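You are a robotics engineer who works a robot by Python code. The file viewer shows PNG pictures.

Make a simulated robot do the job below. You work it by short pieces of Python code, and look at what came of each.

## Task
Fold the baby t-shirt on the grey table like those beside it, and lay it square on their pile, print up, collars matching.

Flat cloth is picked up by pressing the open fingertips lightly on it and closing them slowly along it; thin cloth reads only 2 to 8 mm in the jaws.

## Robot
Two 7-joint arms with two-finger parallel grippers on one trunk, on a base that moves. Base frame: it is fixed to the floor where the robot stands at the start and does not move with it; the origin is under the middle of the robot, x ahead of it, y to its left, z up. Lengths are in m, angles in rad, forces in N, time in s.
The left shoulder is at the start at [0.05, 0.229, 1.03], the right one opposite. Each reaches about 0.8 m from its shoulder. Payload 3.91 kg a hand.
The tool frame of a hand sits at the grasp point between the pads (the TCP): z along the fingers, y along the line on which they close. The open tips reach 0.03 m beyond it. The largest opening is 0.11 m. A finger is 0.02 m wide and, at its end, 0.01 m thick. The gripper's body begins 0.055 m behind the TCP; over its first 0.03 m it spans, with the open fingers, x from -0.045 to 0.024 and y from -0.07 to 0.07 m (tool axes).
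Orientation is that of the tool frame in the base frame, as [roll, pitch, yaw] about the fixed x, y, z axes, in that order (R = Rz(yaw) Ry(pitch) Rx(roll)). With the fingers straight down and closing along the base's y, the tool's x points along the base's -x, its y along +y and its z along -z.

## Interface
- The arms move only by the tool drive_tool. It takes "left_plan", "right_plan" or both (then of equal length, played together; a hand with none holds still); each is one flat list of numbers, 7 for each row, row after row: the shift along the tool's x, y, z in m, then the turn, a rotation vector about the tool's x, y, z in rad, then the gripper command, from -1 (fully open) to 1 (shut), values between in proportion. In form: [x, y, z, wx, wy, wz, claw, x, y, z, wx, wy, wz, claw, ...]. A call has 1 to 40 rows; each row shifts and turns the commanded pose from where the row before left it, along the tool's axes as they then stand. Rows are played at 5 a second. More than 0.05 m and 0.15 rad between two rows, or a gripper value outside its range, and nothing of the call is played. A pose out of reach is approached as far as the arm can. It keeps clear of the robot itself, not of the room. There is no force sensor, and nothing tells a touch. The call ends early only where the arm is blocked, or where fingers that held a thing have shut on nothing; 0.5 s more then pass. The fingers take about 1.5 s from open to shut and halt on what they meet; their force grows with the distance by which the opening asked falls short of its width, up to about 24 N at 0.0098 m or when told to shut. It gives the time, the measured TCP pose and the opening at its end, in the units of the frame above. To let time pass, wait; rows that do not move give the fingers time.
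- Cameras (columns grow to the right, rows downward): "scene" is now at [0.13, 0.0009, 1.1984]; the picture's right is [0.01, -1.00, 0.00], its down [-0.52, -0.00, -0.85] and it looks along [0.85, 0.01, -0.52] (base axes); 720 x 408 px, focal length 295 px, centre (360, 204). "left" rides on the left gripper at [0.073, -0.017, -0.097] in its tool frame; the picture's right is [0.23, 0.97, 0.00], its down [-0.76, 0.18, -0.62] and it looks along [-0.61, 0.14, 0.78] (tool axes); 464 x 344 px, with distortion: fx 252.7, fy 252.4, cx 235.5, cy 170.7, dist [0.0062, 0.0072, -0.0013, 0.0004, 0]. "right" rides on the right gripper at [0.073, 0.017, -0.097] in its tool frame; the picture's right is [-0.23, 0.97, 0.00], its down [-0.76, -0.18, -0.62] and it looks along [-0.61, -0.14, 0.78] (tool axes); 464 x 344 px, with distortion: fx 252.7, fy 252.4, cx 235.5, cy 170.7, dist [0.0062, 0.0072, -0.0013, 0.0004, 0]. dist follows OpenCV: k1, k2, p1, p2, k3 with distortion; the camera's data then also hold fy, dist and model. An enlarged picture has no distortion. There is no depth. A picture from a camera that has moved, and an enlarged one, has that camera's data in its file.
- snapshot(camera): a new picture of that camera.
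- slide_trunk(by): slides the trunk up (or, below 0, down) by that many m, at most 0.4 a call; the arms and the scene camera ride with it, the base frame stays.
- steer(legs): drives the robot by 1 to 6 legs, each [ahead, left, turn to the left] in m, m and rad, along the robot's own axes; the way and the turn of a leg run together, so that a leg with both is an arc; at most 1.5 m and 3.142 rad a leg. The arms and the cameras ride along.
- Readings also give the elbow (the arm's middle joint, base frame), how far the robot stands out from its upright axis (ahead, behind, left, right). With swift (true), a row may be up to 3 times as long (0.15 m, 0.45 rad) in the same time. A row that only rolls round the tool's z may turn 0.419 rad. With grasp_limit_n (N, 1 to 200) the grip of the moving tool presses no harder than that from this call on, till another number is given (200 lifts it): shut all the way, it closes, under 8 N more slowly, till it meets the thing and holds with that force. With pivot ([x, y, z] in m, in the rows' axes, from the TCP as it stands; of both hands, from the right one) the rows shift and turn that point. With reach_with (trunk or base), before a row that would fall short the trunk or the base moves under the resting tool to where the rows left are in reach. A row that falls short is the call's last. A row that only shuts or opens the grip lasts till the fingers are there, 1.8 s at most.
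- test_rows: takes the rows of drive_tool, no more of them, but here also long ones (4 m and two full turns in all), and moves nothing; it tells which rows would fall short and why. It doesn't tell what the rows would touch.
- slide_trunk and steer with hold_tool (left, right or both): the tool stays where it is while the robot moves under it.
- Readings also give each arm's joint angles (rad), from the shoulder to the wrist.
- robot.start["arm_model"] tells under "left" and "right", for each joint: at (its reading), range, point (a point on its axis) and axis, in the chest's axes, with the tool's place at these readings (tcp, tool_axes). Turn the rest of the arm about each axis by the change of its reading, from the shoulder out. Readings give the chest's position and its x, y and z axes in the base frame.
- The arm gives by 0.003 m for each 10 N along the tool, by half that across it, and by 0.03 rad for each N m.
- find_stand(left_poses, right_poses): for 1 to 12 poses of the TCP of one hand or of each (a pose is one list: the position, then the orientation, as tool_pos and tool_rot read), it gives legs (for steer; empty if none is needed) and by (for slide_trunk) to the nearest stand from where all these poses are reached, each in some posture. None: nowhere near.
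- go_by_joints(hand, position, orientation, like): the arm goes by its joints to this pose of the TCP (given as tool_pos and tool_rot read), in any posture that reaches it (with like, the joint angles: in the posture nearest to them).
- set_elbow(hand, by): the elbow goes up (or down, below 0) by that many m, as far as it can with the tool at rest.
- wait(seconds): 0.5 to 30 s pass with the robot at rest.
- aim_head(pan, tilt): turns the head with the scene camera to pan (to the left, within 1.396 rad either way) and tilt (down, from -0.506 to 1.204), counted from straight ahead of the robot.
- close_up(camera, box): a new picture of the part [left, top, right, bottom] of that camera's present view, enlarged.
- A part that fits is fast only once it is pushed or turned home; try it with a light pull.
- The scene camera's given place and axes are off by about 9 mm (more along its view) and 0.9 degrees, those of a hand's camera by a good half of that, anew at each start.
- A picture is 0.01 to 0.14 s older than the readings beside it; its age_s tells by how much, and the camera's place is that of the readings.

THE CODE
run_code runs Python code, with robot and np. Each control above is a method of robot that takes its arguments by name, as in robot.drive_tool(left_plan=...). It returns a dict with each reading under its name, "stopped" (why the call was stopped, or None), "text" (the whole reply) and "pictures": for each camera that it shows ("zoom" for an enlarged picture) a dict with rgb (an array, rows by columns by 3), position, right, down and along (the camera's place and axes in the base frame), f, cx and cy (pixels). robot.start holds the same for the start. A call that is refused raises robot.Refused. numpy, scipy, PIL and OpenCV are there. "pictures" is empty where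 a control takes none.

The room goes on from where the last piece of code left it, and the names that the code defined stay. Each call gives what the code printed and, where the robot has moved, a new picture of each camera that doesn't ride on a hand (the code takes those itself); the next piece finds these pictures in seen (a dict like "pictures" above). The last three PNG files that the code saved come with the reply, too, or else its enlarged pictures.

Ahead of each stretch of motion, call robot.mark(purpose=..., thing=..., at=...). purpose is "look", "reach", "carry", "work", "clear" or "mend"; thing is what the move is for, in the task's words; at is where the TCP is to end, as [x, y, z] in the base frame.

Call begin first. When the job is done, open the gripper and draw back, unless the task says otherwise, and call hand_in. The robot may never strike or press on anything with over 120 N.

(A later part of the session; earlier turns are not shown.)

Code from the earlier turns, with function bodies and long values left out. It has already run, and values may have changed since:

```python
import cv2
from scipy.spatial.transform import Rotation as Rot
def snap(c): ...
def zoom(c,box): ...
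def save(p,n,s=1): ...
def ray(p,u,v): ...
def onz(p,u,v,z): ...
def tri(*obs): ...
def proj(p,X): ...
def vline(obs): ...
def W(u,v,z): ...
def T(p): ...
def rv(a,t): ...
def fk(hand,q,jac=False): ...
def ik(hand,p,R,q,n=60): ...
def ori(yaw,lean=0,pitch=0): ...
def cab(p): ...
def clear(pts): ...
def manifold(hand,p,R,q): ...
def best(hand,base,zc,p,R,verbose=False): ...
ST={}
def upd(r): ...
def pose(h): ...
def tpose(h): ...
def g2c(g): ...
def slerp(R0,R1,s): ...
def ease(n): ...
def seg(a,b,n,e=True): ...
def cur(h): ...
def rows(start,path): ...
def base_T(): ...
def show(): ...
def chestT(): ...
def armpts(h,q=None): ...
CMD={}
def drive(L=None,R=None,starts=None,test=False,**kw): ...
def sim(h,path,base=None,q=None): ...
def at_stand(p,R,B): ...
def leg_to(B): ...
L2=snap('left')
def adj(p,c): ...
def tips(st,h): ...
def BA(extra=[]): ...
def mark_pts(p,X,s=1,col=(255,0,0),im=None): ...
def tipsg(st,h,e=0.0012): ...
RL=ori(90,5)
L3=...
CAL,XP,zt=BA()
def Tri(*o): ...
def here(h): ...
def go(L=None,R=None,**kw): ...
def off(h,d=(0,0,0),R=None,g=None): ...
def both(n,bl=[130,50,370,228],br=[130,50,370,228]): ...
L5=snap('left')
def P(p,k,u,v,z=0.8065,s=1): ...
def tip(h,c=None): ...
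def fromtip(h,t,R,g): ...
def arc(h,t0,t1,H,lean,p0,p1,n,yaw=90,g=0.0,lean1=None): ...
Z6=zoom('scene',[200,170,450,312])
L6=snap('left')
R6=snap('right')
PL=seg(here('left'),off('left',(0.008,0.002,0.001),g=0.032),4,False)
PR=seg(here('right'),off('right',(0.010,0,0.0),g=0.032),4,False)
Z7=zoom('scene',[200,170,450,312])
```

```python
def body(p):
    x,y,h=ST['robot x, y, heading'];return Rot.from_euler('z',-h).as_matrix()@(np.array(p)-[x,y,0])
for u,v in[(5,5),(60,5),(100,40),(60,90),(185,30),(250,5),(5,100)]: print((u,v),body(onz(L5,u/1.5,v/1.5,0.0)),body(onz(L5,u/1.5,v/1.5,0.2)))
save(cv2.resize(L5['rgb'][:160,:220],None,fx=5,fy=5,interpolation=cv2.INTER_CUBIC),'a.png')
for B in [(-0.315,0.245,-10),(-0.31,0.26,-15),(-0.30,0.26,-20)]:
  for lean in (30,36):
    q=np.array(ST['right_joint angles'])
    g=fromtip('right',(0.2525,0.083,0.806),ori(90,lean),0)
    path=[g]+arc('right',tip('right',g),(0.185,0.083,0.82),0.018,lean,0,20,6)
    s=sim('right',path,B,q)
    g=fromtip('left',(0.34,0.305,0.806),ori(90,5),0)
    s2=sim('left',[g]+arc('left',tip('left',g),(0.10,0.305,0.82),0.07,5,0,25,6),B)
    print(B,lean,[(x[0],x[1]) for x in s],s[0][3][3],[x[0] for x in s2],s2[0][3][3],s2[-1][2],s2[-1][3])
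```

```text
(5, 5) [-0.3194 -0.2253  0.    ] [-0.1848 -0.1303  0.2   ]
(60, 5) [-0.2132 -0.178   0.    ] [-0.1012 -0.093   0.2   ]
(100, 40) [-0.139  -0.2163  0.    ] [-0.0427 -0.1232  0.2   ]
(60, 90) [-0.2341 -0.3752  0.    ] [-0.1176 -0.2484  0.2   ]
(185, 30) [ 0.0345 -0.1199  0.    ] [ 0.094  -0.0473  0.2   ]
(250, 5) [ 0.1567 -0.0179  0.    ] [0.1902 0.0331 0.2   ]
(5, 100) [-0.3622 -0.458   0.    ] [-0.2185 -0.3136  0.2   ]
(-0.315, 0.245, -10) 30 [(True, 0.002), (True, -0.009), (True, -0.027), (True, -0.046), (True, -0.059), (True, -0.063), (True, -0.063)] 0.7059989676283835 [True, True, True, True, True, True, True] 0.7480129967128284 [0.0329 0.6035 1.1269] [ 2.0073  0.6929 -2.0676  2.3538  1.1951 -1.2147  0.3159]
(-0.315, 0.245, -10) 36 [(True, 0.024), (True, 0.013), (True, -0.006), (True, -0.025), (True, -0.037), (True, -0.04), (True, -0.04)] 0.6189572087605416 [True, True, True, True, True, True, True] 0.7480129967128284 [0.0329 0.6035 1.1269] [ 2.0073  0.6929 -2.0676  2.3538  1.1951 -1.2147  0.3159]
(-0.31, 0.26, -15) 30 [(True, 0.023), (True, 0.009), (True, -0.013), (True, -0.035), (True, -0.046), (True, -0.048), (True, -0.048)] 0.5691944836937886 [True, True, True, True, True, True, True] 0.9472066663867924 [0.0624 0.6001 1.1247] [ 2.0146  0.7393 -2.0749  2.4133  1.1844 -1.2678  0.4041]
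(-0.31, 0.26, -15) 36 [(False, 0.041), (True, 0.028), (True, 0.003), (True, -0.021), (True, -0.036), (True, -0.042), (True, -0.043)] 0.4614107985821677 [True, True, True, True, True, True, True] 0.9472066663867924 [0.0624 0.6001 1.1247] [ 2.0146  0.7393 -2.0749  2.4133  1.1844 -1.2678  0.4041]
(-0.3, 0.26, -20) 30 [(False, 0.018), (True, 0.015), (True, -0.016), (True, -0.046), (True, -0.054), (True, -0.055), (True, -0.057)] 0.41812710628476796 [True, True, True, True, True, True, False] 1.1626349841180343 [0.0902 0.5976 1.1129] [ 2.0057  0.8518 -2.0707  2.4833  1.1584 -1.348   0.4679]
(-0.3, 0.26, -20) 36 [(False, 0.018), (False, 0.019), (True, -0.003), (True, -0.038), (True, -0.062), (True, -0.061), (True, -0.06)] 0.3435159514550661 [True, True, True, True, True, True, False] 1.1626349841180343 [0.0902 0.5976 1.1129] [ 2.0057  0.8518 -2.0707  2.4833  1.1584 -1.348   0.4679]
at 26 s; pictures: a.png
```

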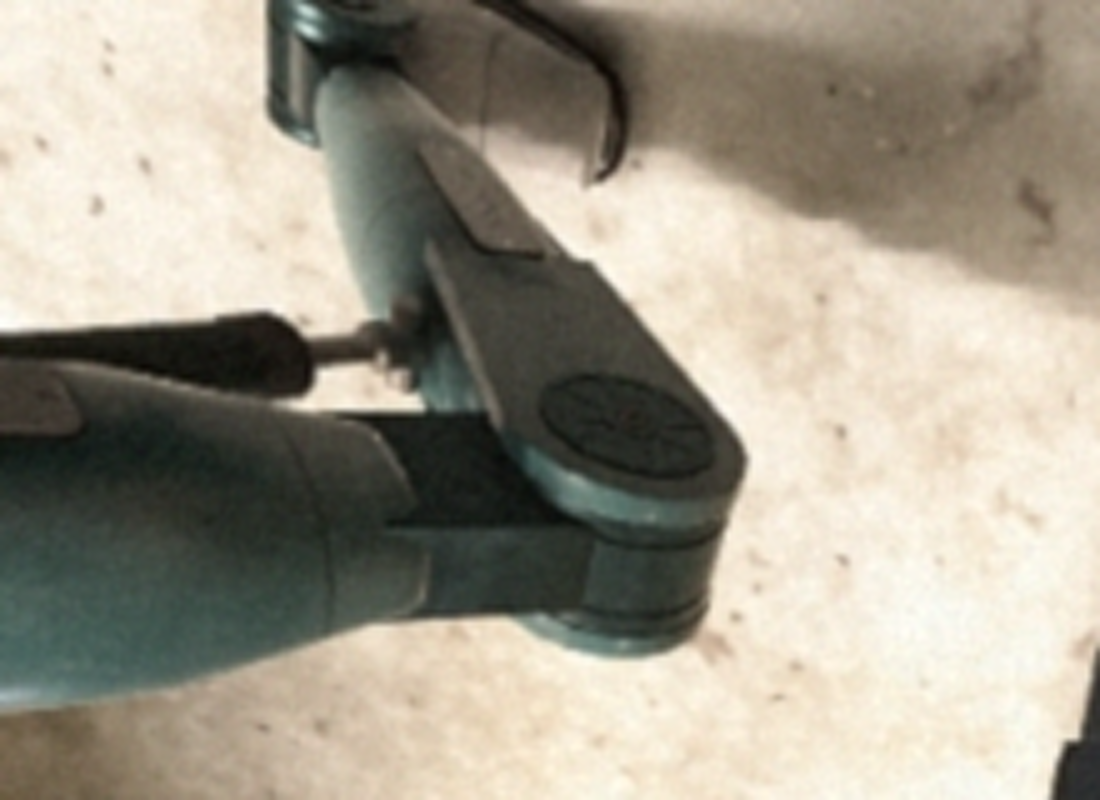

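```python
def body(p):
    x,y,h=ST['robot x, y, heading'];return Rot.from_euler('z',-h).as_matrix()@(np.array(p)-[x,y,0])
x,e=tri((adj(L3,CAL['l']),160/3,156/3),(adj(L5,CAL['l']),626/5,422/5));print('knee cap',body(x),e)
x,e=tri((adj(L2,CAL['l']),335/3,136/3),(adj(L3,CAL['l']),175/3,317/3),(adj(L5,CAL['l']),620/5,657/5));print('knee outer',body(x),e)
x,e=tri((adj(L3,CAL['l']),207/3,35/3),(adj(L5,CAL['l']),592/5,183/5));print('toe',body(x),e)
for B in [(-0.31,0.29,-10),(-0.31,0.32,-10),(-0.32,0.32,-5),(-0.325,0.32,0)]:
  for lean,pit in ((30,20),(30,8),(38,15)):
    q=np.array(ST['right_joint angles'])
    g=fromtip('right',(0.2525,0.083,0.806),ori(90,30),0)
    path=[g]+arc('right',tip('right',g),(0.185,0.083,0.82),0.018,30,0,pit,6,lean1=lean)
    s=sim('right',path,B,q)
    g=fromtip('left',(0.34,0.305,0.806),ori(90,5),0)
    s2=sim('left',[g]+arc('left',tip('left',g),(0.10,0.305,0.82),0.07,5,0,20,6),B)
    print(B,lean,pit,[(x[1] if x[0] else None) for x in s],round(s[0][3][3],2),all(x[0] for x in s2),round(s2[0][3][3],2),s2[-1][2],round(s2[-1][3][3],2))
```

```text
knee cap [ 0.1687 -0.0993  0.4058] [0.0013, 0.0013]
knee outer [ 0.193  -0.1906  0.4522] [0.0038, 0.0021, 0.003]
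toe [ 0.0375 -0.1588  0.0431] [0.0029, 0.0029]
(-0.31, 0.29, -10) 30 20 [0.004, -0.004, -0.02, -0.038, -0.05, -0.054, -0.055] 0.88 True 0.66 [0.0539 0.6009 1.14  ] 2.22
(-0.31, 0.29, -10) 30 8 [0.004, -0.001, -0.013, -0.03, -0.043, -0.049, -0.05] 0.88 True 0.66 [0.0539 0.6009 1.14  ] 2.22
(-0.31, 0.29, -10) 38 15 [0.004, 0.0, -0.009, -0.021, -0.027, -0.027, -0.024] 0.88 True 0.66 [0.0539 0.6009 1.14  ] 2.22
(-0.31, 0.32, -10) 30 20 [0.012, 0.004, -0.012, -0.03, -0.041, -0.044, -0.045] 0.93 True 0.52 [0.0601 0.5968 1.1478] 2.15
(-0.31, 0.32, -10) 30 8 [0.012, 0.008, -0.005, -0.021, -0.034, -0.04, -0.042] 0.93 True 0.52 [0.0601 0.5968 1.1478] 2.15
(-0.31, 0.32, -10) 38 15 [0.012, 0.008, -0.001, -0.013, -0.019, -0.019, -0.017] 0.93 True 0.52 [0.0601 0.5968 1.1478] 2.15
(-0.32, 0.32, -5) 30 20 [0.004, -0.004, -0.018, -0.036, -0.048, -0.053, -0.054] 1.01 False 0.06 [0.026  0.5914 1.1638] 2.05
(-0.32, 0.32, -5) 30 8 [0.004, -0.001, -0.012, -0.028, -0.04, -0.046, -0.048] 1.01 False 0.06 [0.026  0.5914 1.1638] 2.05
(-0.32, 0.32, -5) 38 15 [0.004, 0.001, -0.008, -0.019, -0.025, -0.025, -0.022] 1.01 False 0.06 [0.026  0.5914 1.1638] 2.05
(-0.325, 0.32, 0) 30 20 [-0.007, -0.014, -0.028, -0.044, -0.057, -0.062, -0.063] 1.13 False 0.06 [-0.5386  0.4259  0.9212] 0.06
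(-0.325, 0.32, 0) 30 8 [-0.007, -0.011, -0.022, -0.036, -0.049, -0.054, -0.056] 1.13 False 0.06 [-0.5386  0.4259  0.9212] 0.06
(-0.325, 0.32, 0) 38 15 [-0.007, -0.01, -0.017, -0.027, -0.033, -0.033, -0.03] 1.13 False 0.06 [-0.5386  0.4259  0.9212] 0.06
at 26 s; pictures: none, as the robot has not moved
```

```python
def cab(p):
    du=np.maximum(-0.02-p[...,0],0);dv=np.maximum(p[...,1]+0.038,0);return np.hypot(du,dv)
def clear(pts):
    s=np.linspace(0,1,14)[:,None]
    return min((cab(pts[1]+s*(pts[3]-pts[1]))-0.055).min(),(cab(pts[3]+s*(pts[5]-pts[3]))-0.047).min(),cab(pts[3])-0.07)
print('now',clear(armpts('right')))
for B in [(-0.30,0.33,-12),(-0.29,0.33,-17),(-0.27,0.33,-22),(-0.24,0.33,-30)]:
  for zc in(1.03,0.98):
   for lean,pit in ((30,15),(38,10)):
    g=fromtip('right',(0.2525,0.083,0.806),ori(90,30),0);e=fromtip('right',(0.185,0.083,0.82),ori(90,lean,pit),0)
    a=best('right',B,zc,g[0],g[1]);b=best('right',B,zc,e[0],e[1])
    g=fromtip('left',(0.34,0.305,0.806),ori(90,5),0);e=fromtip('left',(0.10,0.305,0.82),ori(90,5,15),0)
    c=best('left',B,zc,g[0],g[1]);d=best('left',B,zc,e[0],e[1])
    print(B,zc,lean,pit,None if a is None else (round(a[0][0],3),round(a[-1][0],3),round(a[0][1][3],2)),None if b is None else (round(b[0][0],3),b[0][2],b[0][1]),c and round(c[0][1][3],2),d and round(d[0][1][3],2))
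```

```text
now 0.03201377624935525
(-0.3, 0.33, -12) 1.03 30 15 (np.float64(0.049), np.float64(-0.011), np.float64(0.96)) (np.float64(0.009), array([-0.0432,  0.0379,  1.1971]), array([ 2.1898,  0.0502, -2.484 ,  1.6471, -1.3845,  1.132 , -0.3937])) 0.71 2.13
(-0.3, 0.33, -12) 1.03 38 10 (np.float64(0.049), np.float64(-0.011), np.float64(0.96)) (np.float64(0.039), array([-0.0301,  0.0708,  1.184 ]), array([ 2.145 , -0.0641, -2.5105,  1.5213, -1.3025,  1.2676, -0.4743])) 0.71 2.13
(-0.3, 0.33, -12) 0.98 30 15 (np.float64(0.048), np.float64(-0.011), np.float64(0.96)) (np.float64(0.029), array([-0.0669,  0.0494,  1.1816]), array([ 2.3291,  0.0282, -2.5109,  1.6461, -1.2365,  1.1295, -0.5078])) 0.69 2.12
(-0.3, 0.33, -12) 0.98 38 10 (np.float64(0.048), np.float64(-0.011), np.float64(0.96)) (np.float64(0.04), array([-0.0484,  0.0679,  1.1619]), array([ 2.2496, -0.0409, -2.4802,  1.5271, -1.2366,  1.3204, -0.5569])) 0.69 2.12
(-0.29, 0.33, -17) 1.03 30 15 (np.float64(0.057), np.float64(0.002), np.float64(0.87)) (np.float64(0.035), array([-0.0539,  0.0611,  1.2035]), array([ 2.2222, -0.0943, -2.5153,  1.5987, -1.2856,  1.0535, -0.4485])) 0.99 2.24
(-0.29, 0.33, -17) 1.03 38 10 (np.float64(0.057), np.float64(0.002), np.float64(0.87)) (np.float64(0.048), array([-0.0384,  0.0782,  1.1812]), array([ 2.1428, -0.1613, -2.4882,  1.47  , -1.2745,  1.2539, -0.5124])) 0.99 2.24
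(-0.29, 0.33, -17) 0.98 30 15 (np.float64(0.057), np.float64(0.001), np.float64(0.88)) (np.float64(0.041), array([-0.0743,  0.0587,  1.1799]), array([ 2.3257, -0.0657, -2.4813,  1.5977, -1.1992,  1.1094, -0.5475])) 0.97 2.22
(-0.29, 0.33, -17) 0.98 38 10 (np.float64(0.057), np.float64(0.001), np.float64(0.88)) (np.float64(0.064), array([-0.0599,  0.0903,  1.1654]), array([ 2.2818, -0.1797, -2.5115,  1.4759, -1.1406,  1.2521, -0.6176])) 0.97 2.22
(-0.27, 0.33, -22) 1.03 30 15 (np.float64(0.06), np.float64(0.003), np.float64(0.87)) (np.float64(0.041), array([-0.0555,  0.0677,  1.2062]), array([ 2.2423, -0.1755, -2.4843,  1.5998, -1.2636,  1.0298, -0.4589])) 1.25 2.36
(-0.27, 0.33, -22) 1.03 38 10 (np.float64(0.06), np.float64(0.003), np.float64(0.87)) (np.float64(0.068), array([-0.043 ,  0.0983,  1.1897]), array([ 2.1994, -0.2878, -2.5147,  1.4718, -1.1858,  1.1791, -0.5419])) 1.25 2.36
(-0.27, 0.33, -22) 0.98 30 15 (np.float64(0.06), np.float64(0.002), np.float64(0.88)) (np.float64(0.063), array([-0.0797,  0.081 ,  1.1884]), array([ 2.3827, -0.1871, -2.4976,  1.5989, -1.1047,  1.0308, -0.5892])) 1.24 2.34
(-0.27, 0.33, -22) 0.98 38 10 (np.float64(0.06), np.float64(0.002), np.float64(0.88)) (np.float64(0.071), array([-0.0618,  0.0967,  1.1676]), array([ 2.3071, -0.2569, -2.476 ,  1.4777, -1.1176,  1.2301, -0.6296])) 1.24 2.34
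(-0.24, 0.33, -30) 1.03 30 15 (np.float64(0.043), np.float64(0.007), np.float64(0.87)) (np.float64(0.07), array([-0.0616,  0.0952,  1.2147]), array([ 2.3197, -0.3393, -2.4774,  1.5985, -1.161 ,  0.9357, -0.5097])) 1.58 None
(-0.24, 0.33, -30) 1.03 38 10 (np.float64(0.043), np.float64(0.007), np.float64(0.87)) (np.float64(0.049), array([-0.0405,  0.0796,  1.18  ]), array([ 2.1641, -0.3237, -2.3614,  1.4721, -1.2982,  1.2544, -0.5218])) 1.58 None
(-0.24, 0.33, -30) 0.98 30 15 (np.float64(0.043), np.float64(0.007), np.float64(0.87)) (np.float64(0.092), array([-0.0865,  0.1095,  1.1946]), array([ 2.4633, -0.3392, -2.4776,  1.5975, -0.9919,  0.9426, -0.6569])) 1.57 None
(-0.24, 0.33, -30) 0.98 38 10 (np.float64(0.043), np.float64(0.007), np.float64(0.87)) (np.float64(0.068), array([-0.062 ,  0.0935,  1.1651]), array([ 2.3144, -0.3282, -2.3653,  1.478 , -1.1569,  1.246 , -0.6283])) 1.57 None
at 26 s; pictures: none, as the robot has not moved
```

```python
B2=(-0.30,0.30,-15)
RR=ori(90,32)
tr_=fromtip('right',(0.245,0.088,0.86),RR,0.04);tl_=fromtip('left',(0.335,0.305,0.87),RL,0.042)
pr=at_stand(tr_[0],tr_[1],B2);pl=at_stand(tl_[0],tl_[1],B2)
print(pr[0],pl[0])
a=off('left',(0.008,0,0.012));b=off('right',(0.010,0,0.008))
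PL=seg(here('left'),a,2,False)+seg(a,(*pl,0.042),6);PR=seg(here('right'),b,2,False)+seg(b,(*pr,0.04),6)
s=sim('right',PR);print([x[1] for x in s],sim('left',PL)[-1]);t=go(PL,PR,test=True);print(t)
print('after steer',sim('right',[tr_],B2,s[-1][3]))
if 'every row' in t:
    robot.mark(purpose="clear",thing="near side of the t-shirt",at=list(W(*pl[0])))
    go(PL,PR);show()
    Z8=zoom('scene',[200,170,450,312]);save(Z8,'a.png',2)
```

```text
[0.153  0.0964 0.8886] [0.2229 0.3128 0.8999]
[0.037, 0.042, 0.04, 0.037, 0.034, 0.031, 0.03, 0.029] (True, 0.32, array([-0.019 ,  0.5101,  1.0919]), array([ 1.8003,  0.3704, -1.8483,  0.9465,  1.9171, -1.4798, -0.7708]))
every row is in reach
after steer [(True, 0.021, array([-0.0108,  0.0529,  1.109 ]), array([ 1.8707, -0.158 , -2.162 ,  0.8514, -1.3733,  1.6489, -0.9586]))]
t 27.9 stopped None base (array([-0.4086,  0.2451]), np.float64(-9.568395178684748)) chest z 1.0303 out [0.67, 0.3, 0.39, 0.3]
left [0.2234 0.3127 0.9006] z [ 0.0061 -0.0837 -0.9965] y [ 0.9958  0.0919 -0.0016] open 0.0411 elbow [-0.0192  0.5084  1.0942] q [ 1.808  0.365 -1.868  0.939  1.934 -1.478 -0.78 ]
right [0.1538 0.0966 0.889 ] z [ 0.0447 -0.5225 -0.8515] y [ 0.9959  0.0902 -0.0031] open 0.0403 elbow [-0.0953  0.0262  1.1091] q [ 1.869 -0.147 -2.152  0.857 -1.379  1.653 -0.956]
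right arm clearance 0.02885671300292461
at 28 s; pictures: scene, a.png
```

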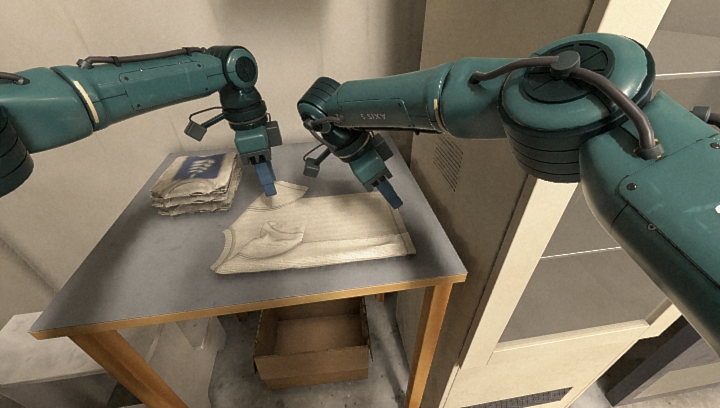

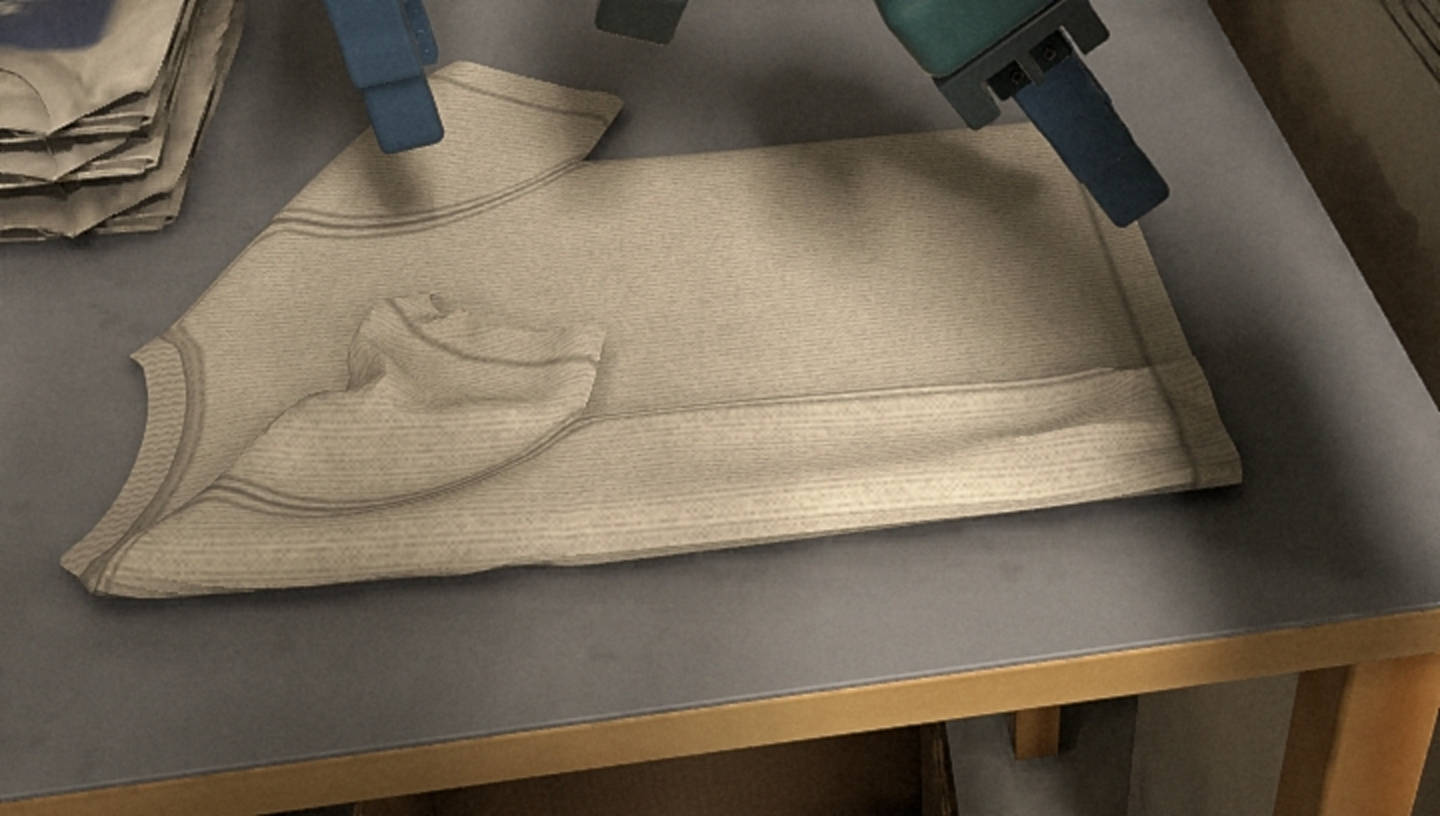

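```python
c,Rc=chestT();p,R=tpose('right')
qs=manifold('right',Rc.T@(p-c),Rc.T@R,np.array(ST['right_joint angles']))
els=sorted([(tuple(armpts('right',q)[3].round(3)),tuple(q.round(2))) for q in qs],key=lambda x:-x[0][2])[:6]
for e in els: print(np.array(e[0]),np.array(e[1]))
robot.mark(purpose="reach",thing="far sleeve and hem of the t-shirt",at=list(W(*tl_[0])))
upd(robot.set_elbow(hand="right",by=0.012));show()
```

```text
[-0.108  0.06   1.138] [ 2.   -0.27 -2.52  0.86 -0.98  1.48 -1.03]
[-0.106  0.052  1.133] [ 1.98 -0.24 -2.45  0.86 -1.06  1.52 -1.01]
[-0.103  0.045  1.128] [ 1.95 -0.22 -2.38  0.86 -1.14  1.55 -0.99]
[-0.1    0.038  1.122] [ 1.93 -0.19 -2.3   0.86 -1.22  1.58 -0.98]
[-0.098  0.032  1.116] [ 1.9  -0.17 -2.23  0.86 -1.3   1.62 -0.97]
[-0.096  0.026  1.109] [ 1.87 -0.15 -2.15  0.86 -1.38  1.65 -0.96]
t 28.6 stopped None base (array([-0.4086,  0.2451]), np.float64(-9.568395178684748)) chest z 1.0311 out [0.67, 0.3, 0.39, 0.3]
left [0.2234 0.3129 0.9008] z [ 0.0063 -0.0857 -0.9963] y [ 0.9958  0.0919 -0.0016] open 0.0411 elbow [-0.0192  0.5084  1.0951] q [ 1.806  0.365 -1.868  0.937  1.934 -1.477 -0.78 ]
right [0.1532 0.0968 0.8895] z [ 0.0447 -0.5225 -0.8515] y [ 0.9959  0.0902 -0.0031] open 0.0403 elbow [-0.1002  0.0365  1.1219] q [ 1.922 -0.187 -2.29   0.859 -1.232  1.587 -0.974]
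right arm clearance 0.0397577787318676
at 29 s; pictures: scene
```

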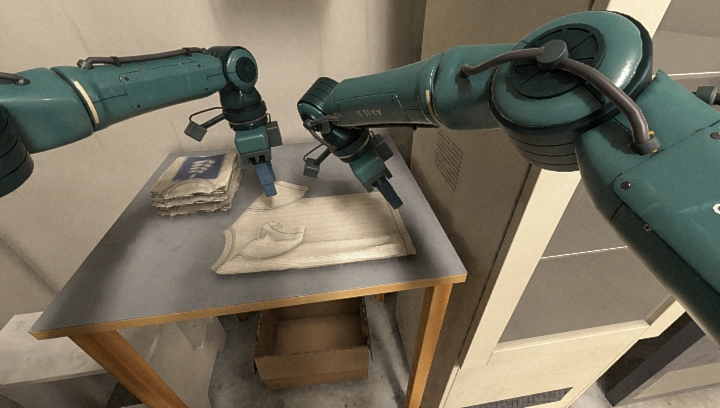

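```python
upd(robot.set_elbow(hand="right",by=0.013))
print(leg_to(B2))
upd(robot.steer(legs=[leg_to(B2)]));show()
for h in CMD: CMD[h]=cur(h)
S9=snap('scene');Z9=zoom('scene',[140,170,440,340]);save(Z9,'a.png',2)
L9=snap('left');R9=snap('right');save(np.hstack([L9['rgb'],R9['rgb']]),'b.png',1.6)
```

```text
[0.09445050131723677, 0.076734947839779, -0.09479938779914944]
t 36.2 stopped stopped in leg 1: the robot was blocked; the commanded pose is now the measured one base (array([-0.3364,  0.2852]), np.float64(-13.006141949469688)) chest z 1.0301 out [0.67, 0.3, 0.39, 0.3]
left [0.2964 0.3101 0.9005] z [ 0.0012 -0.0859 -0.9963] y [ 0.9995  0.0321 -0.0016] open 0.0411 elbow [0.066  0.5192 1.0939] q [ 1.808  0.365 -1.868  0.939  1.934 -1.478 -0.78 ]
right [0.2136 0.0978 0.889 ] z [ 0.0123 -0.5243 -0.8515] y [ 0.9995  0.0313 -0.0048] open 0.0403 elbow [-0.0452  0.0607  1.129 ] q [ 1.953 -0.211 -2.37   0.86  -1.147  1.55  -0.99 ]
right arm clearance 0.031503072641470106
at 36 s; pictures: scene, a.png, b.png
```

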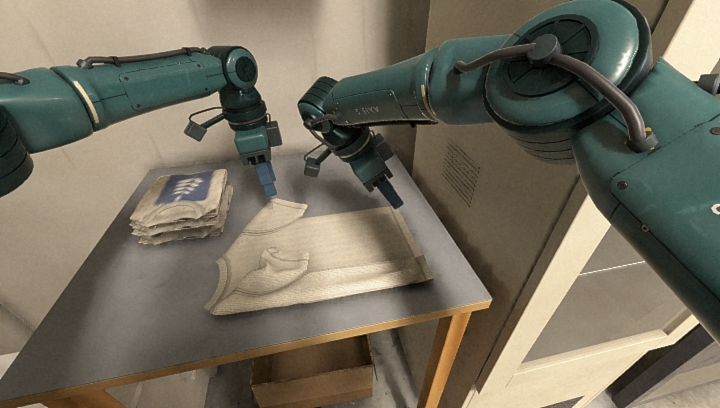

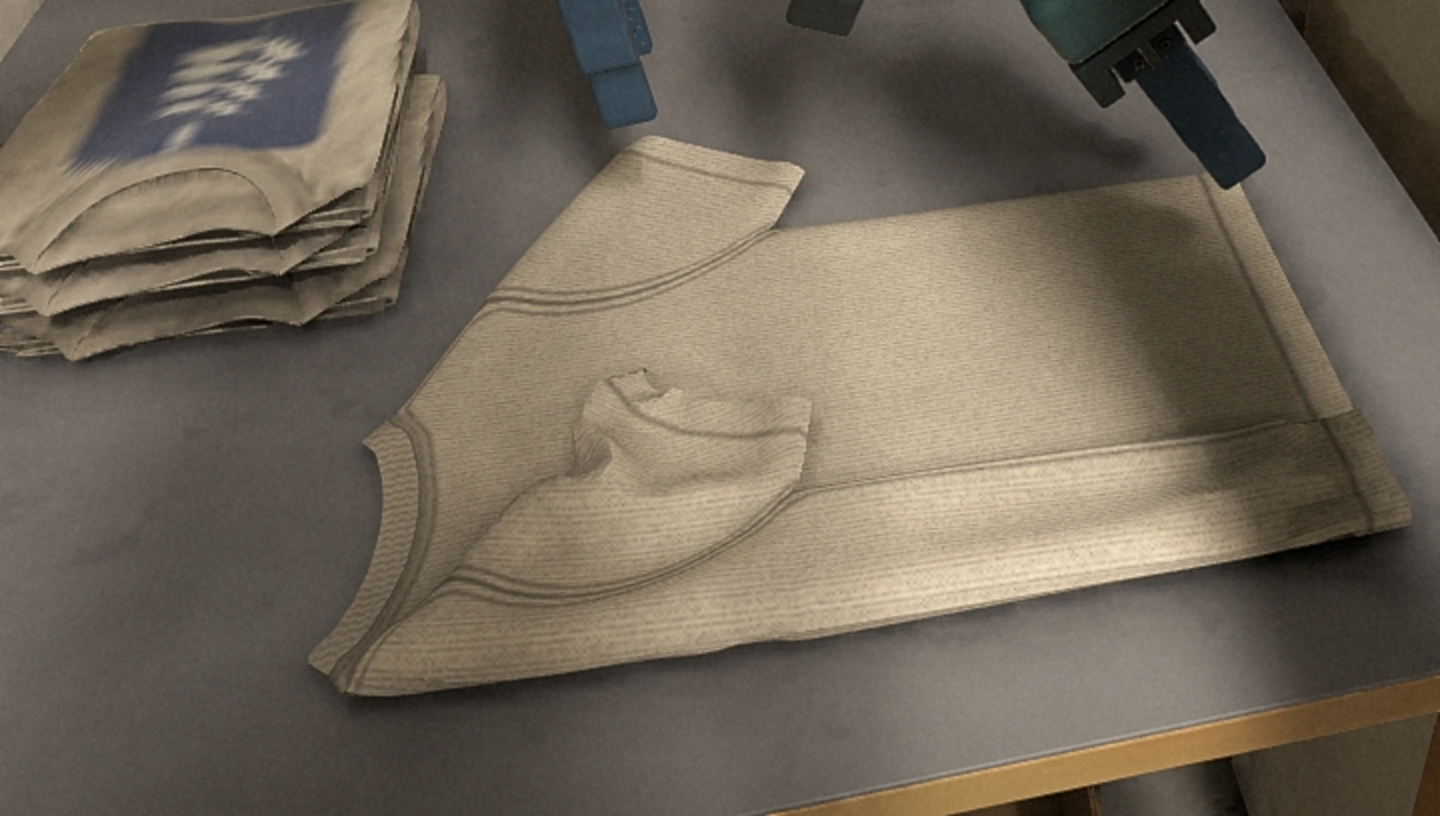

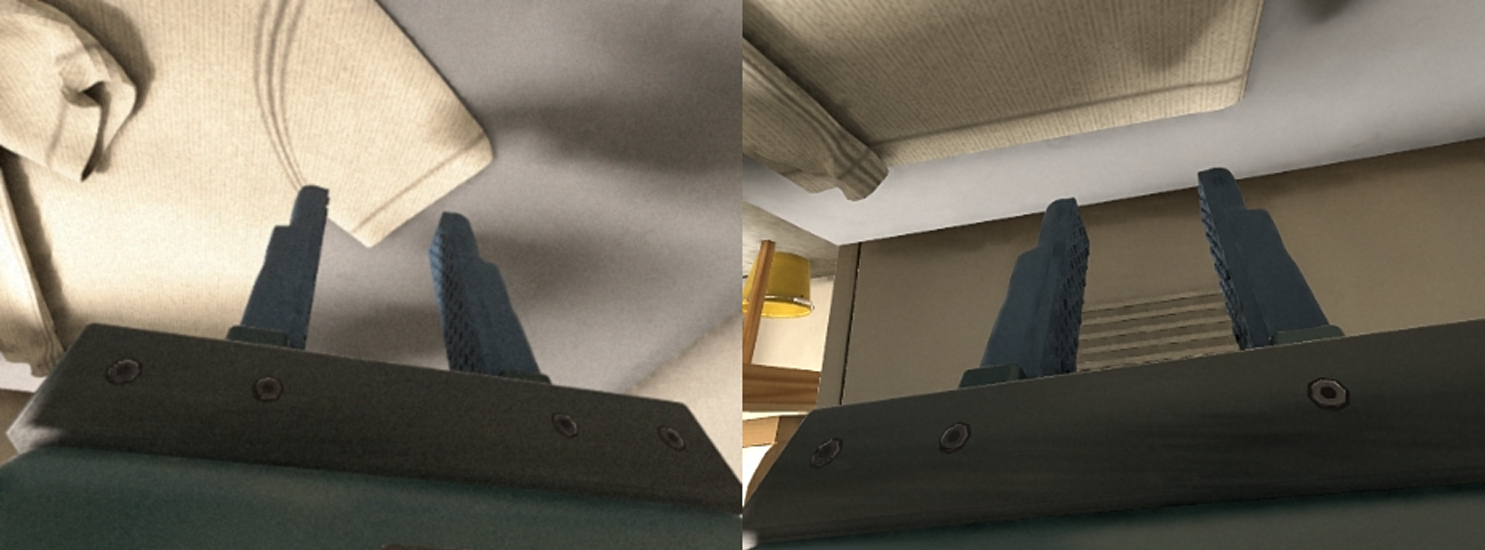

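```python
print('FR',P(S9,'s',492,301,0.802),'was',T(XP['FR']))
for n,(u,v) in dict(cuffFo=(650,136),cuffFi=(805,172),pitF=(777,230),hemF=(1232,172),neckN=(309,659),neckF=(362,440),f0=(350,695),f2=(780,641),f5=(1410,523)).items(): print(n,P(Z9,'s',u,v,s=2))
print('pile',P(Z9,'s',390,308,0.804,2))
print('cuffFo',P(L9,'l',494,158,s=1.6),'cuffFi',P(L9,'l',370,247,s=1.6),'hemF',P(R9,'r',1243-742.4,102,s=1.6),'FR',P(R9,'r',838-742.4,246,0.802,1.6))
for lean,pit in((32,0),(28,0),(28,2),(30,3)):
    gr=fromtip('right',(0.252,0.083,0.805),ori(90,lean,pit),0.04);gl=fromtip('left',(0.338,0.305,0.804),ori(90,3,pit),0.042)
    PR=seg(here('right'),gr,6);PL=seg(here('left'),gl,6)
    sr=sim('right',PR);sl=sim('left',PL)
    print(lean,pit,sr[-1][0],sr[-1][3][3],sl[-1][0],sl[-1][3][3],go(PL,PR,test=True))
```

```text
FR [ 0.0025 -0.0063  0.802 ] was [ 0.0062 -0.0065  0.8018]
cuffFo [0.3521 0.3145 0.8065]
cuffFi [0.3063 0.2461 0.8065]
pitF [0.2677 0.2614 0.8065]
hemF [0.2596 0.0593 0.8065]
neckN [0.0904 0.4187 0.8065]
neckF [0.183  0.4169 0.8065]
f0 [0.074  0.4041 0.8065]
f2 [0.0624 0.2749 0.8065]
f5 [0.0588 0.0641 0.8065]
pile [0.2586 0.4181 0.804 ]
cuffFo [0.3526 0.3155 0.8065] cuffFi [0.3065 0.2427 0.8065] hemF [0.2638 0.059  0.8065] FR [ 0.0055 -0.0061  0.802 ]
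32 0 False 0.24523918270334572 True 0.4909190044823352 every row is in reach
28 0 True 0.37026069336697665 True 0.4909190044823352 every row is in reach
28 2 True 0.5120130106063758 True 0.6054256472864536 every row is in reach
30 3 True 0.5355432952814974 True 0.6536856454466223 every row is in reach
at 36 s; pictures: scene
```

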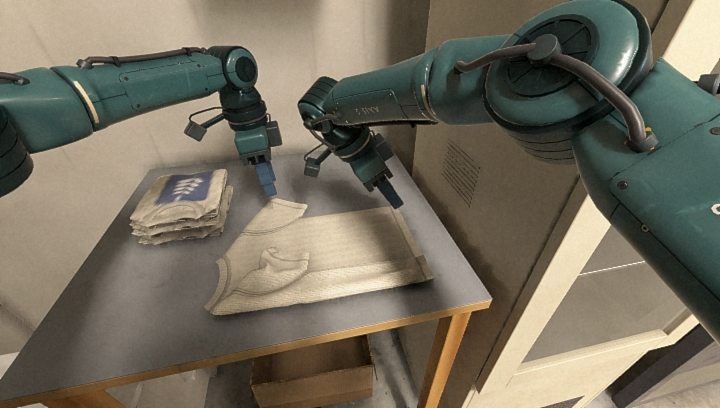

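```python
gr=fromtip('right',(0.2525,0.081,0.8045),ori(90,28,1.5),0.04);gl=fromtip('left',(0.339,0.306,0.803),ori(90,3,0.5),0.041)
def up(c,dz): return (c[0]+[0,0,dz],c[1],c[2])
PR=seg(here('right'),up(gr,0.012),6)+seg(up(gr,0.012),gr,3,False);PL=seg(here('left'),up(gl,0.012),6)+seg(up(gl,0.012),gl,3,False)
print([x[1] for x in sim('right',PR)]);t=go(PL,PR,test=True);print(t)
if 'every row' in t:
    robot.mark(purpose="reach",thing="far sleeve and hem of the t-shirt",at=list(W(*gl[0])))
    go(PL,PR);show();print('cmd',CMD['left'][0],CMD['right'][0])
    both('a.png')
```

```text
[0.032, 0.034, 0.037, 0.041, 0.045, 0.05, 0.05, 0.05, 0.05]
every row is in reach
t 38.4 stopped None base (array([-0.3369,  0.2851]), np.float64(-13.006141949469688)) chest z 1.0322 out [0.71, 0.3, 0.33, 0.3]
left [0.338  0.3081 0.8352] z [ 0.0127 -0.053  -0.9985] y [0.9999 0.0019 0.0126] open 0.0411 elbow [0.071  0.4582 1.0451] q [ 1.632  0.171 -1.869  0.517  1.89  -1.447 -1.023]
right [0.2514 0.0897 0.8358] z [ 0.0186 -0.4743 -0.8802] y [ 0.9997 -0.0027  0.0225] open 0.0403 elbow [-0.0306  0.076   1.0461] q [ 1.656 -0.267 -2.176  0.454 -1.419  1.578 -1.112]
right arm clearance 0.045047797532605724
cmd [0.3387 0.3076 0.833 ] [0.2517 0.0898 0.8338]
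at 38 s; pictures: scene, a.png
```

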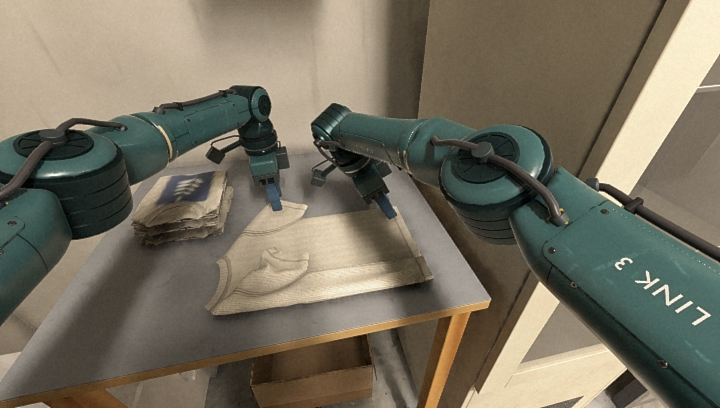

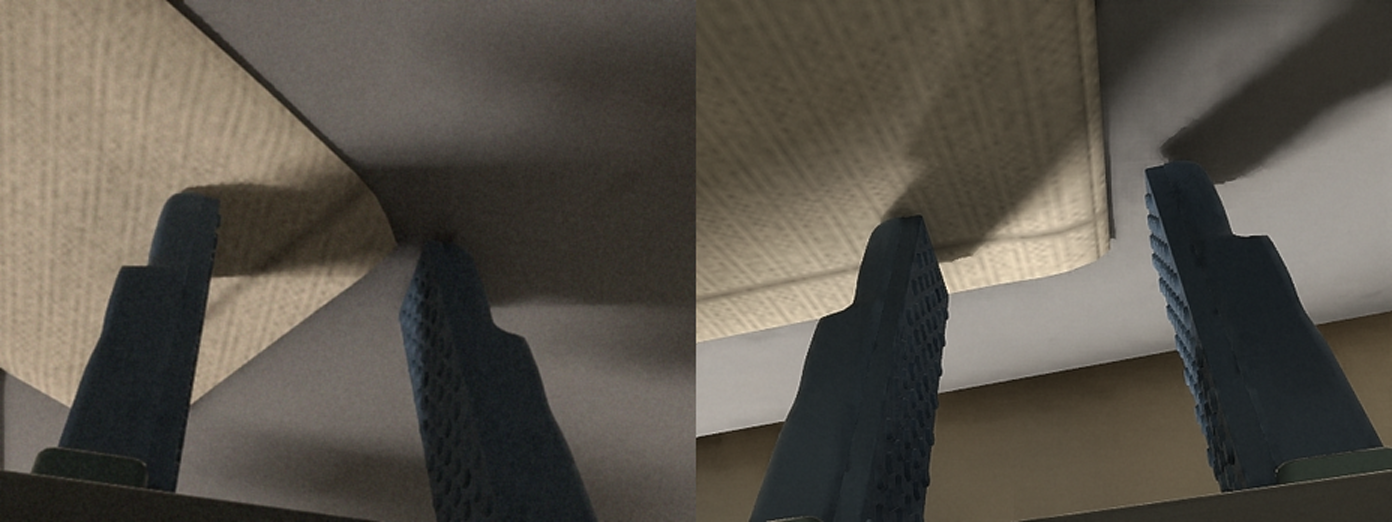

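```python
a=off('left',(-0.017,0,0.0005),g=0.0);b=off('right',(-0.017,0,0.0003),g=0.0)
PL=seg(here('left'),a,7,False)+[a];PR=seg(here('right'),b,7,False)+[b]
go(PL,PR);show()
both('a.png');Z10=zoom('scene',[140,170,440,340]);save(Z10,'b.png',2)
```

```text
t 40.2 stopped None base (array([-0.3368,  0.2851]), np.float64(-13.006141949469688)) chest z 1.032 out [0.69, 0.3, 0.36, 0.3]
left [0.3213 0.3071 0.8352] z [ 0.0125 -0.052  -0.9986] y [ 0.9999 -0.0011  0.0126] open 0.0035 elbow [0.0723 0.4867 1.054 ] q [ 1.662  0.265 -1.871  0.733  1.871 -1.412 -0.911]
right [0.2352 0.09   0.8358] z [ 0.0253 -0.4665 -0.8842] y [ 0.9996 -0.0021  0.0297] open 0.0029 elbow [-0.0308  0.0467  1.0691] q [ 1.728 -0.169 -2.162  0.705 -1.412  1.553 -0.977]
right arm clearance 0.015367077343296079
at 40 s; pictures: scene, a.png, b.png
```

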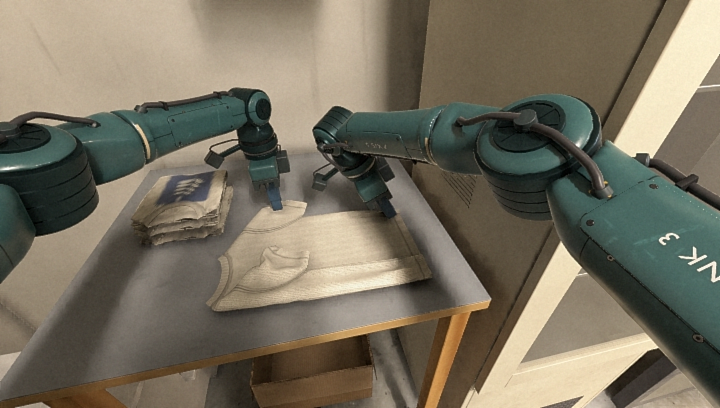

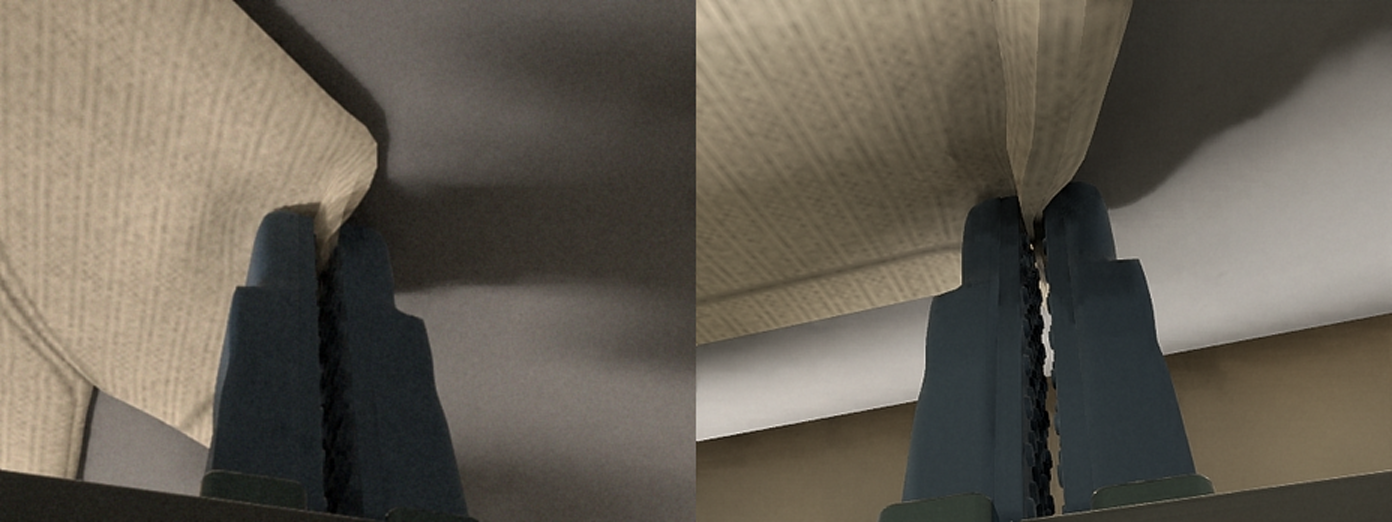

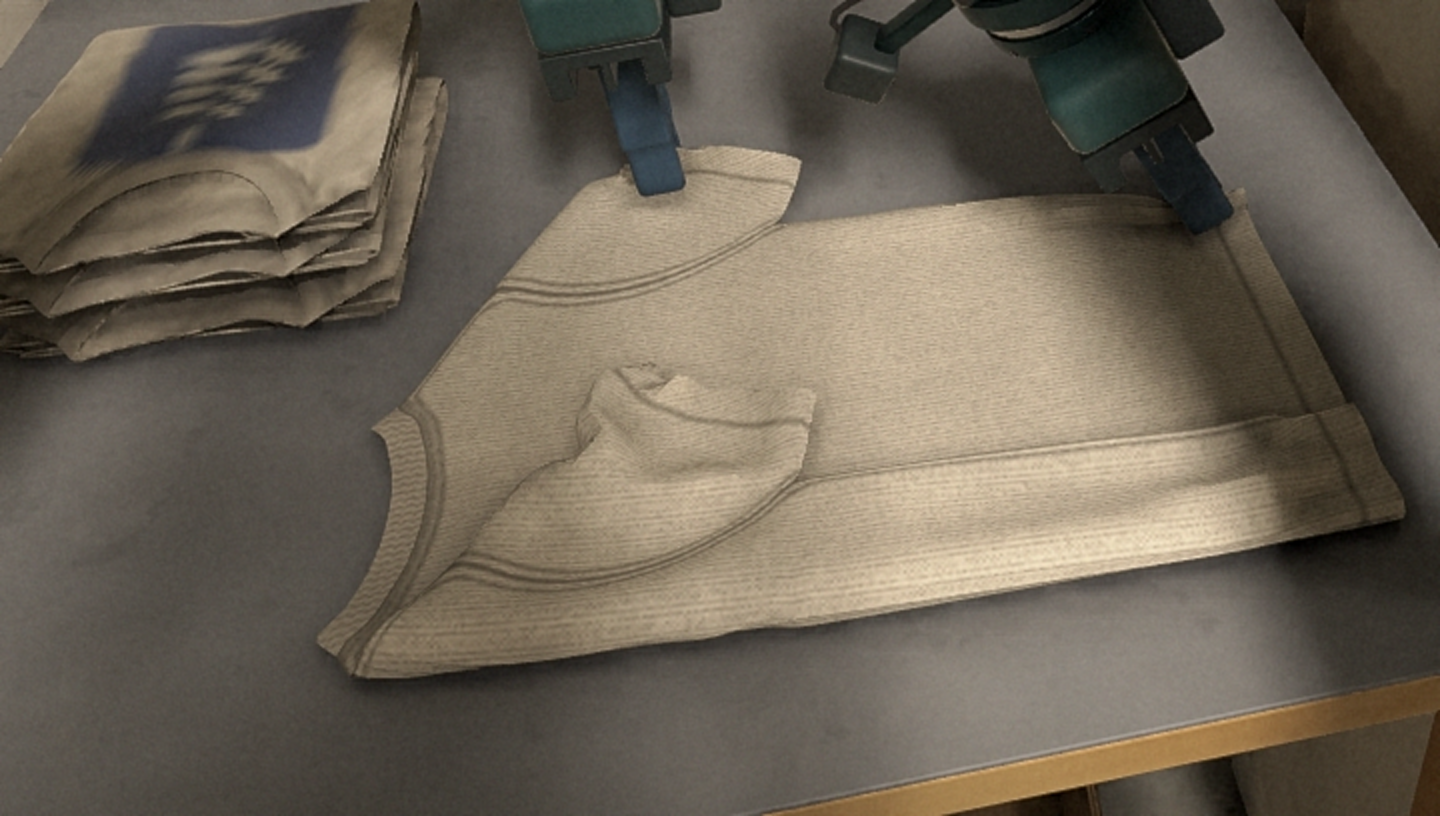

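```python
for n,(u,v) in dict(pitF=(780,224),neckN=(317,640),neckF=(372,429),f0=(360,677),f1=(560,655),f2=(780,628),f3=(1100,578),f5=(1404,517)).items(): print(n,P(Z10,'s',u,v,s=2))
tl0=tip('left');tr0=tip('right');print(tl0,tr0)
c,Rc=chestT();p,R=tpose('right')
qs=manifold('right',Rc.T@(p-c),Rc.T@R,np.array(ST['right_joint angles']))
qs.sort(key=lambda q:-armpts('right',q)[3][2])
for q in qs[:4]: print(armpts('right',q)[3],q)
for q in (np.array(ST['right_joint angles']),qs[2]):
  for lean,pit in((38,0),(40,-6),(42,-10),(36,-10)):
    PR=arc('right',tr0,(0.187,tr0[1],0.820),0.018,28,1.5,pit,10,lean1=lean)
    print(lean,pit,[x[1] for x in sim('right',PR,None,q)])
```

```text
pitF [0.2737 0.2597 0.8065]
neckN [0.0982 0.4182 0.8065]
neckF [0.1895 0.4149 0.8065]
f0 [0.0809 0.4027 0.8065]
f1 [0.0744 0.3425 0.8065]
f2 [0.0681 0.2745 0.8065]
f3 [0.0627 0.1707 0.8065]
f5 [0.0625 0.0638 0.8065]
[0.322  0.306  0.8035] [0.2355 0.081  0.8048]
[-0.0356  0.0678  1.0893] [ 1.8164 -0.2485 -2.4693  0.7048 -1.0856  1.4373 -1.0166]
[-0.0345  0.0619  1.0849] [ 1.7968 -0.2264 -2.3929  0.7048 -1.1678  1.4646 -1.0035]
[-0.0334  0.0564  1.08  ] [ 1.7755 -0.2056 -2.3162  0.7048 -1.2497  1.4929 -0.9928]
[-0.0325  0.0513  1.0746] [ 1.7527 -0.1865 -2.2392  0.7048 -1.3314  1.522  -0.9844]
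38 0 [0.018, 0.018, 0.017, 0.013, 0.009, 0.006, 0.005, 0.005, 0.007, 0.009]
40 -6 [0.019, 0.023, 0.024, 0.023, 0.021, 0.019, 0.019, 0.021, 0.024, 0.028]
42 -10 [0.021, 0.026, 0.03, 0.031, 0.031, 0.031, 0.032, 0.035, 0.04, 0.045]
36 -10 [0.02, 0.023, 0.025, 0.024, 0.021, 0.019, 0.019, 0.02, 0.024, 0.027]
38 0 [0.027, 0.028, 0.028, 0.025, 0.023, 0.021, 0.021, 0.022, 0.024, 0.026]
40 -6 [0.029, 0.032, 0.034, 0.034, 0.033, 0.032, 0.033, 0.035, 0.038, 0.041]
42 -10 [0.03, 0.035, 0.039, 0.041, 0.041, 0.042, 0.044, 0.047, 0.051, 0.055]
36 -10 [0.029, 0.032, 0.034, 0.034, 0.032, 0.031, 0.031, 0.032, 0.035, 0.038]
at 40 s; pictures: none, as the robot has not moved
```

```python
def arc2(h,t0,t1,H,l0,l1,p0,p1,n,yaw=90,g=0.0,lead=1.0,plead=1.0):
    out=[]
    for s in ease(n):
        a=np.pi*s;k=(1-np.cos(a))/2
        t=t0+(np.array(t1)-t0)*k+np.array([0,0,H*np.sin(a)])
        f=1-(1-s)**lead;fp=1-(1-s)**plead
        out.append(fromtip(h,t,ori(yaw,l0+(l1-l0)*f,p0+(p1-p0)*fp),g))
    return out
PR=arc2('right',tr0,(0.189,0.082,0.820),0.019,28,38,1.5,-8,18,lead=1.5)
PL=arc2('left',tl0,(0.121,0.313,0.829),0.078,3,18,0.5,15,18,lead=3)
sr=sim('right',PR);sl=sim('left',PL)
print([x[1] for x in sr],min(x[3][3] for x in sr),all(x[0] for x in sr+sl),sl[-1]);t=go(PL,PR,test=True);print(t)
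if 'every row' in t and min(x[1] for x in sr)>0.014:
    robot.mark(purpose="work",thing="far side of the t-shirt, folded in",at=list(W(*PL[-1][0])))
    go(PL,PR);show()
    Z11=zoom('scene',[170,190,450,349]);save(Z11,'a.png',2)
    L11=snap('left');R11=snap('right');save(np.hstack([L11['rgb'],R11['rgb']]),'b.png',1.6)
```

```text
[0.018, 0.021, 0.024, 0.026, 0.028, 0.029, 0.029, 0.028, 0.027, 0.026, 0.025, 0.025, 0.025, 0.025, 0.026, 0.027, 0.029, 0.03] 0.656734699431976 True (True, 0.372, array([0.0109, 0.6707, 1.0892]), array([ 1.8787,  0.8862, -1.9289,  2.1528,  1.4279, -1.0304, -0.0754]))
every row is in reach
t 44.3 stopped None base (array([-0.3369,  0.2851]), np.float64(-13.006141949469688)) chest z 1.0304 out [0.62, 0.3, 0.52, 0.3]
left [0.1133 0.3222 0.8567] z [ 0.2471 -0.3123 -0.9173] y [0.9658 0.0024 0.2594] open 0.0034 elbow [0.0103 0.6712 1.0901] q [ 1.892  0.887 -1.937  2.157  1.433 -1.025 -0.07 ]
right [0.1933 0.0961 0.8471] z [-0.1077 -0.6156 -0.7807] y [ 0.9907 -0.0007 -0.1361] open 0.0029 elbow [-0.0329  0.0594  1.0759] q [ 1.761 -0.213 -2.204  0.789 -1.403  1.754 -0.976]
right arm clearance 0.028706536904346616
at 45 s; pictures: scene, a.png, b.png
```

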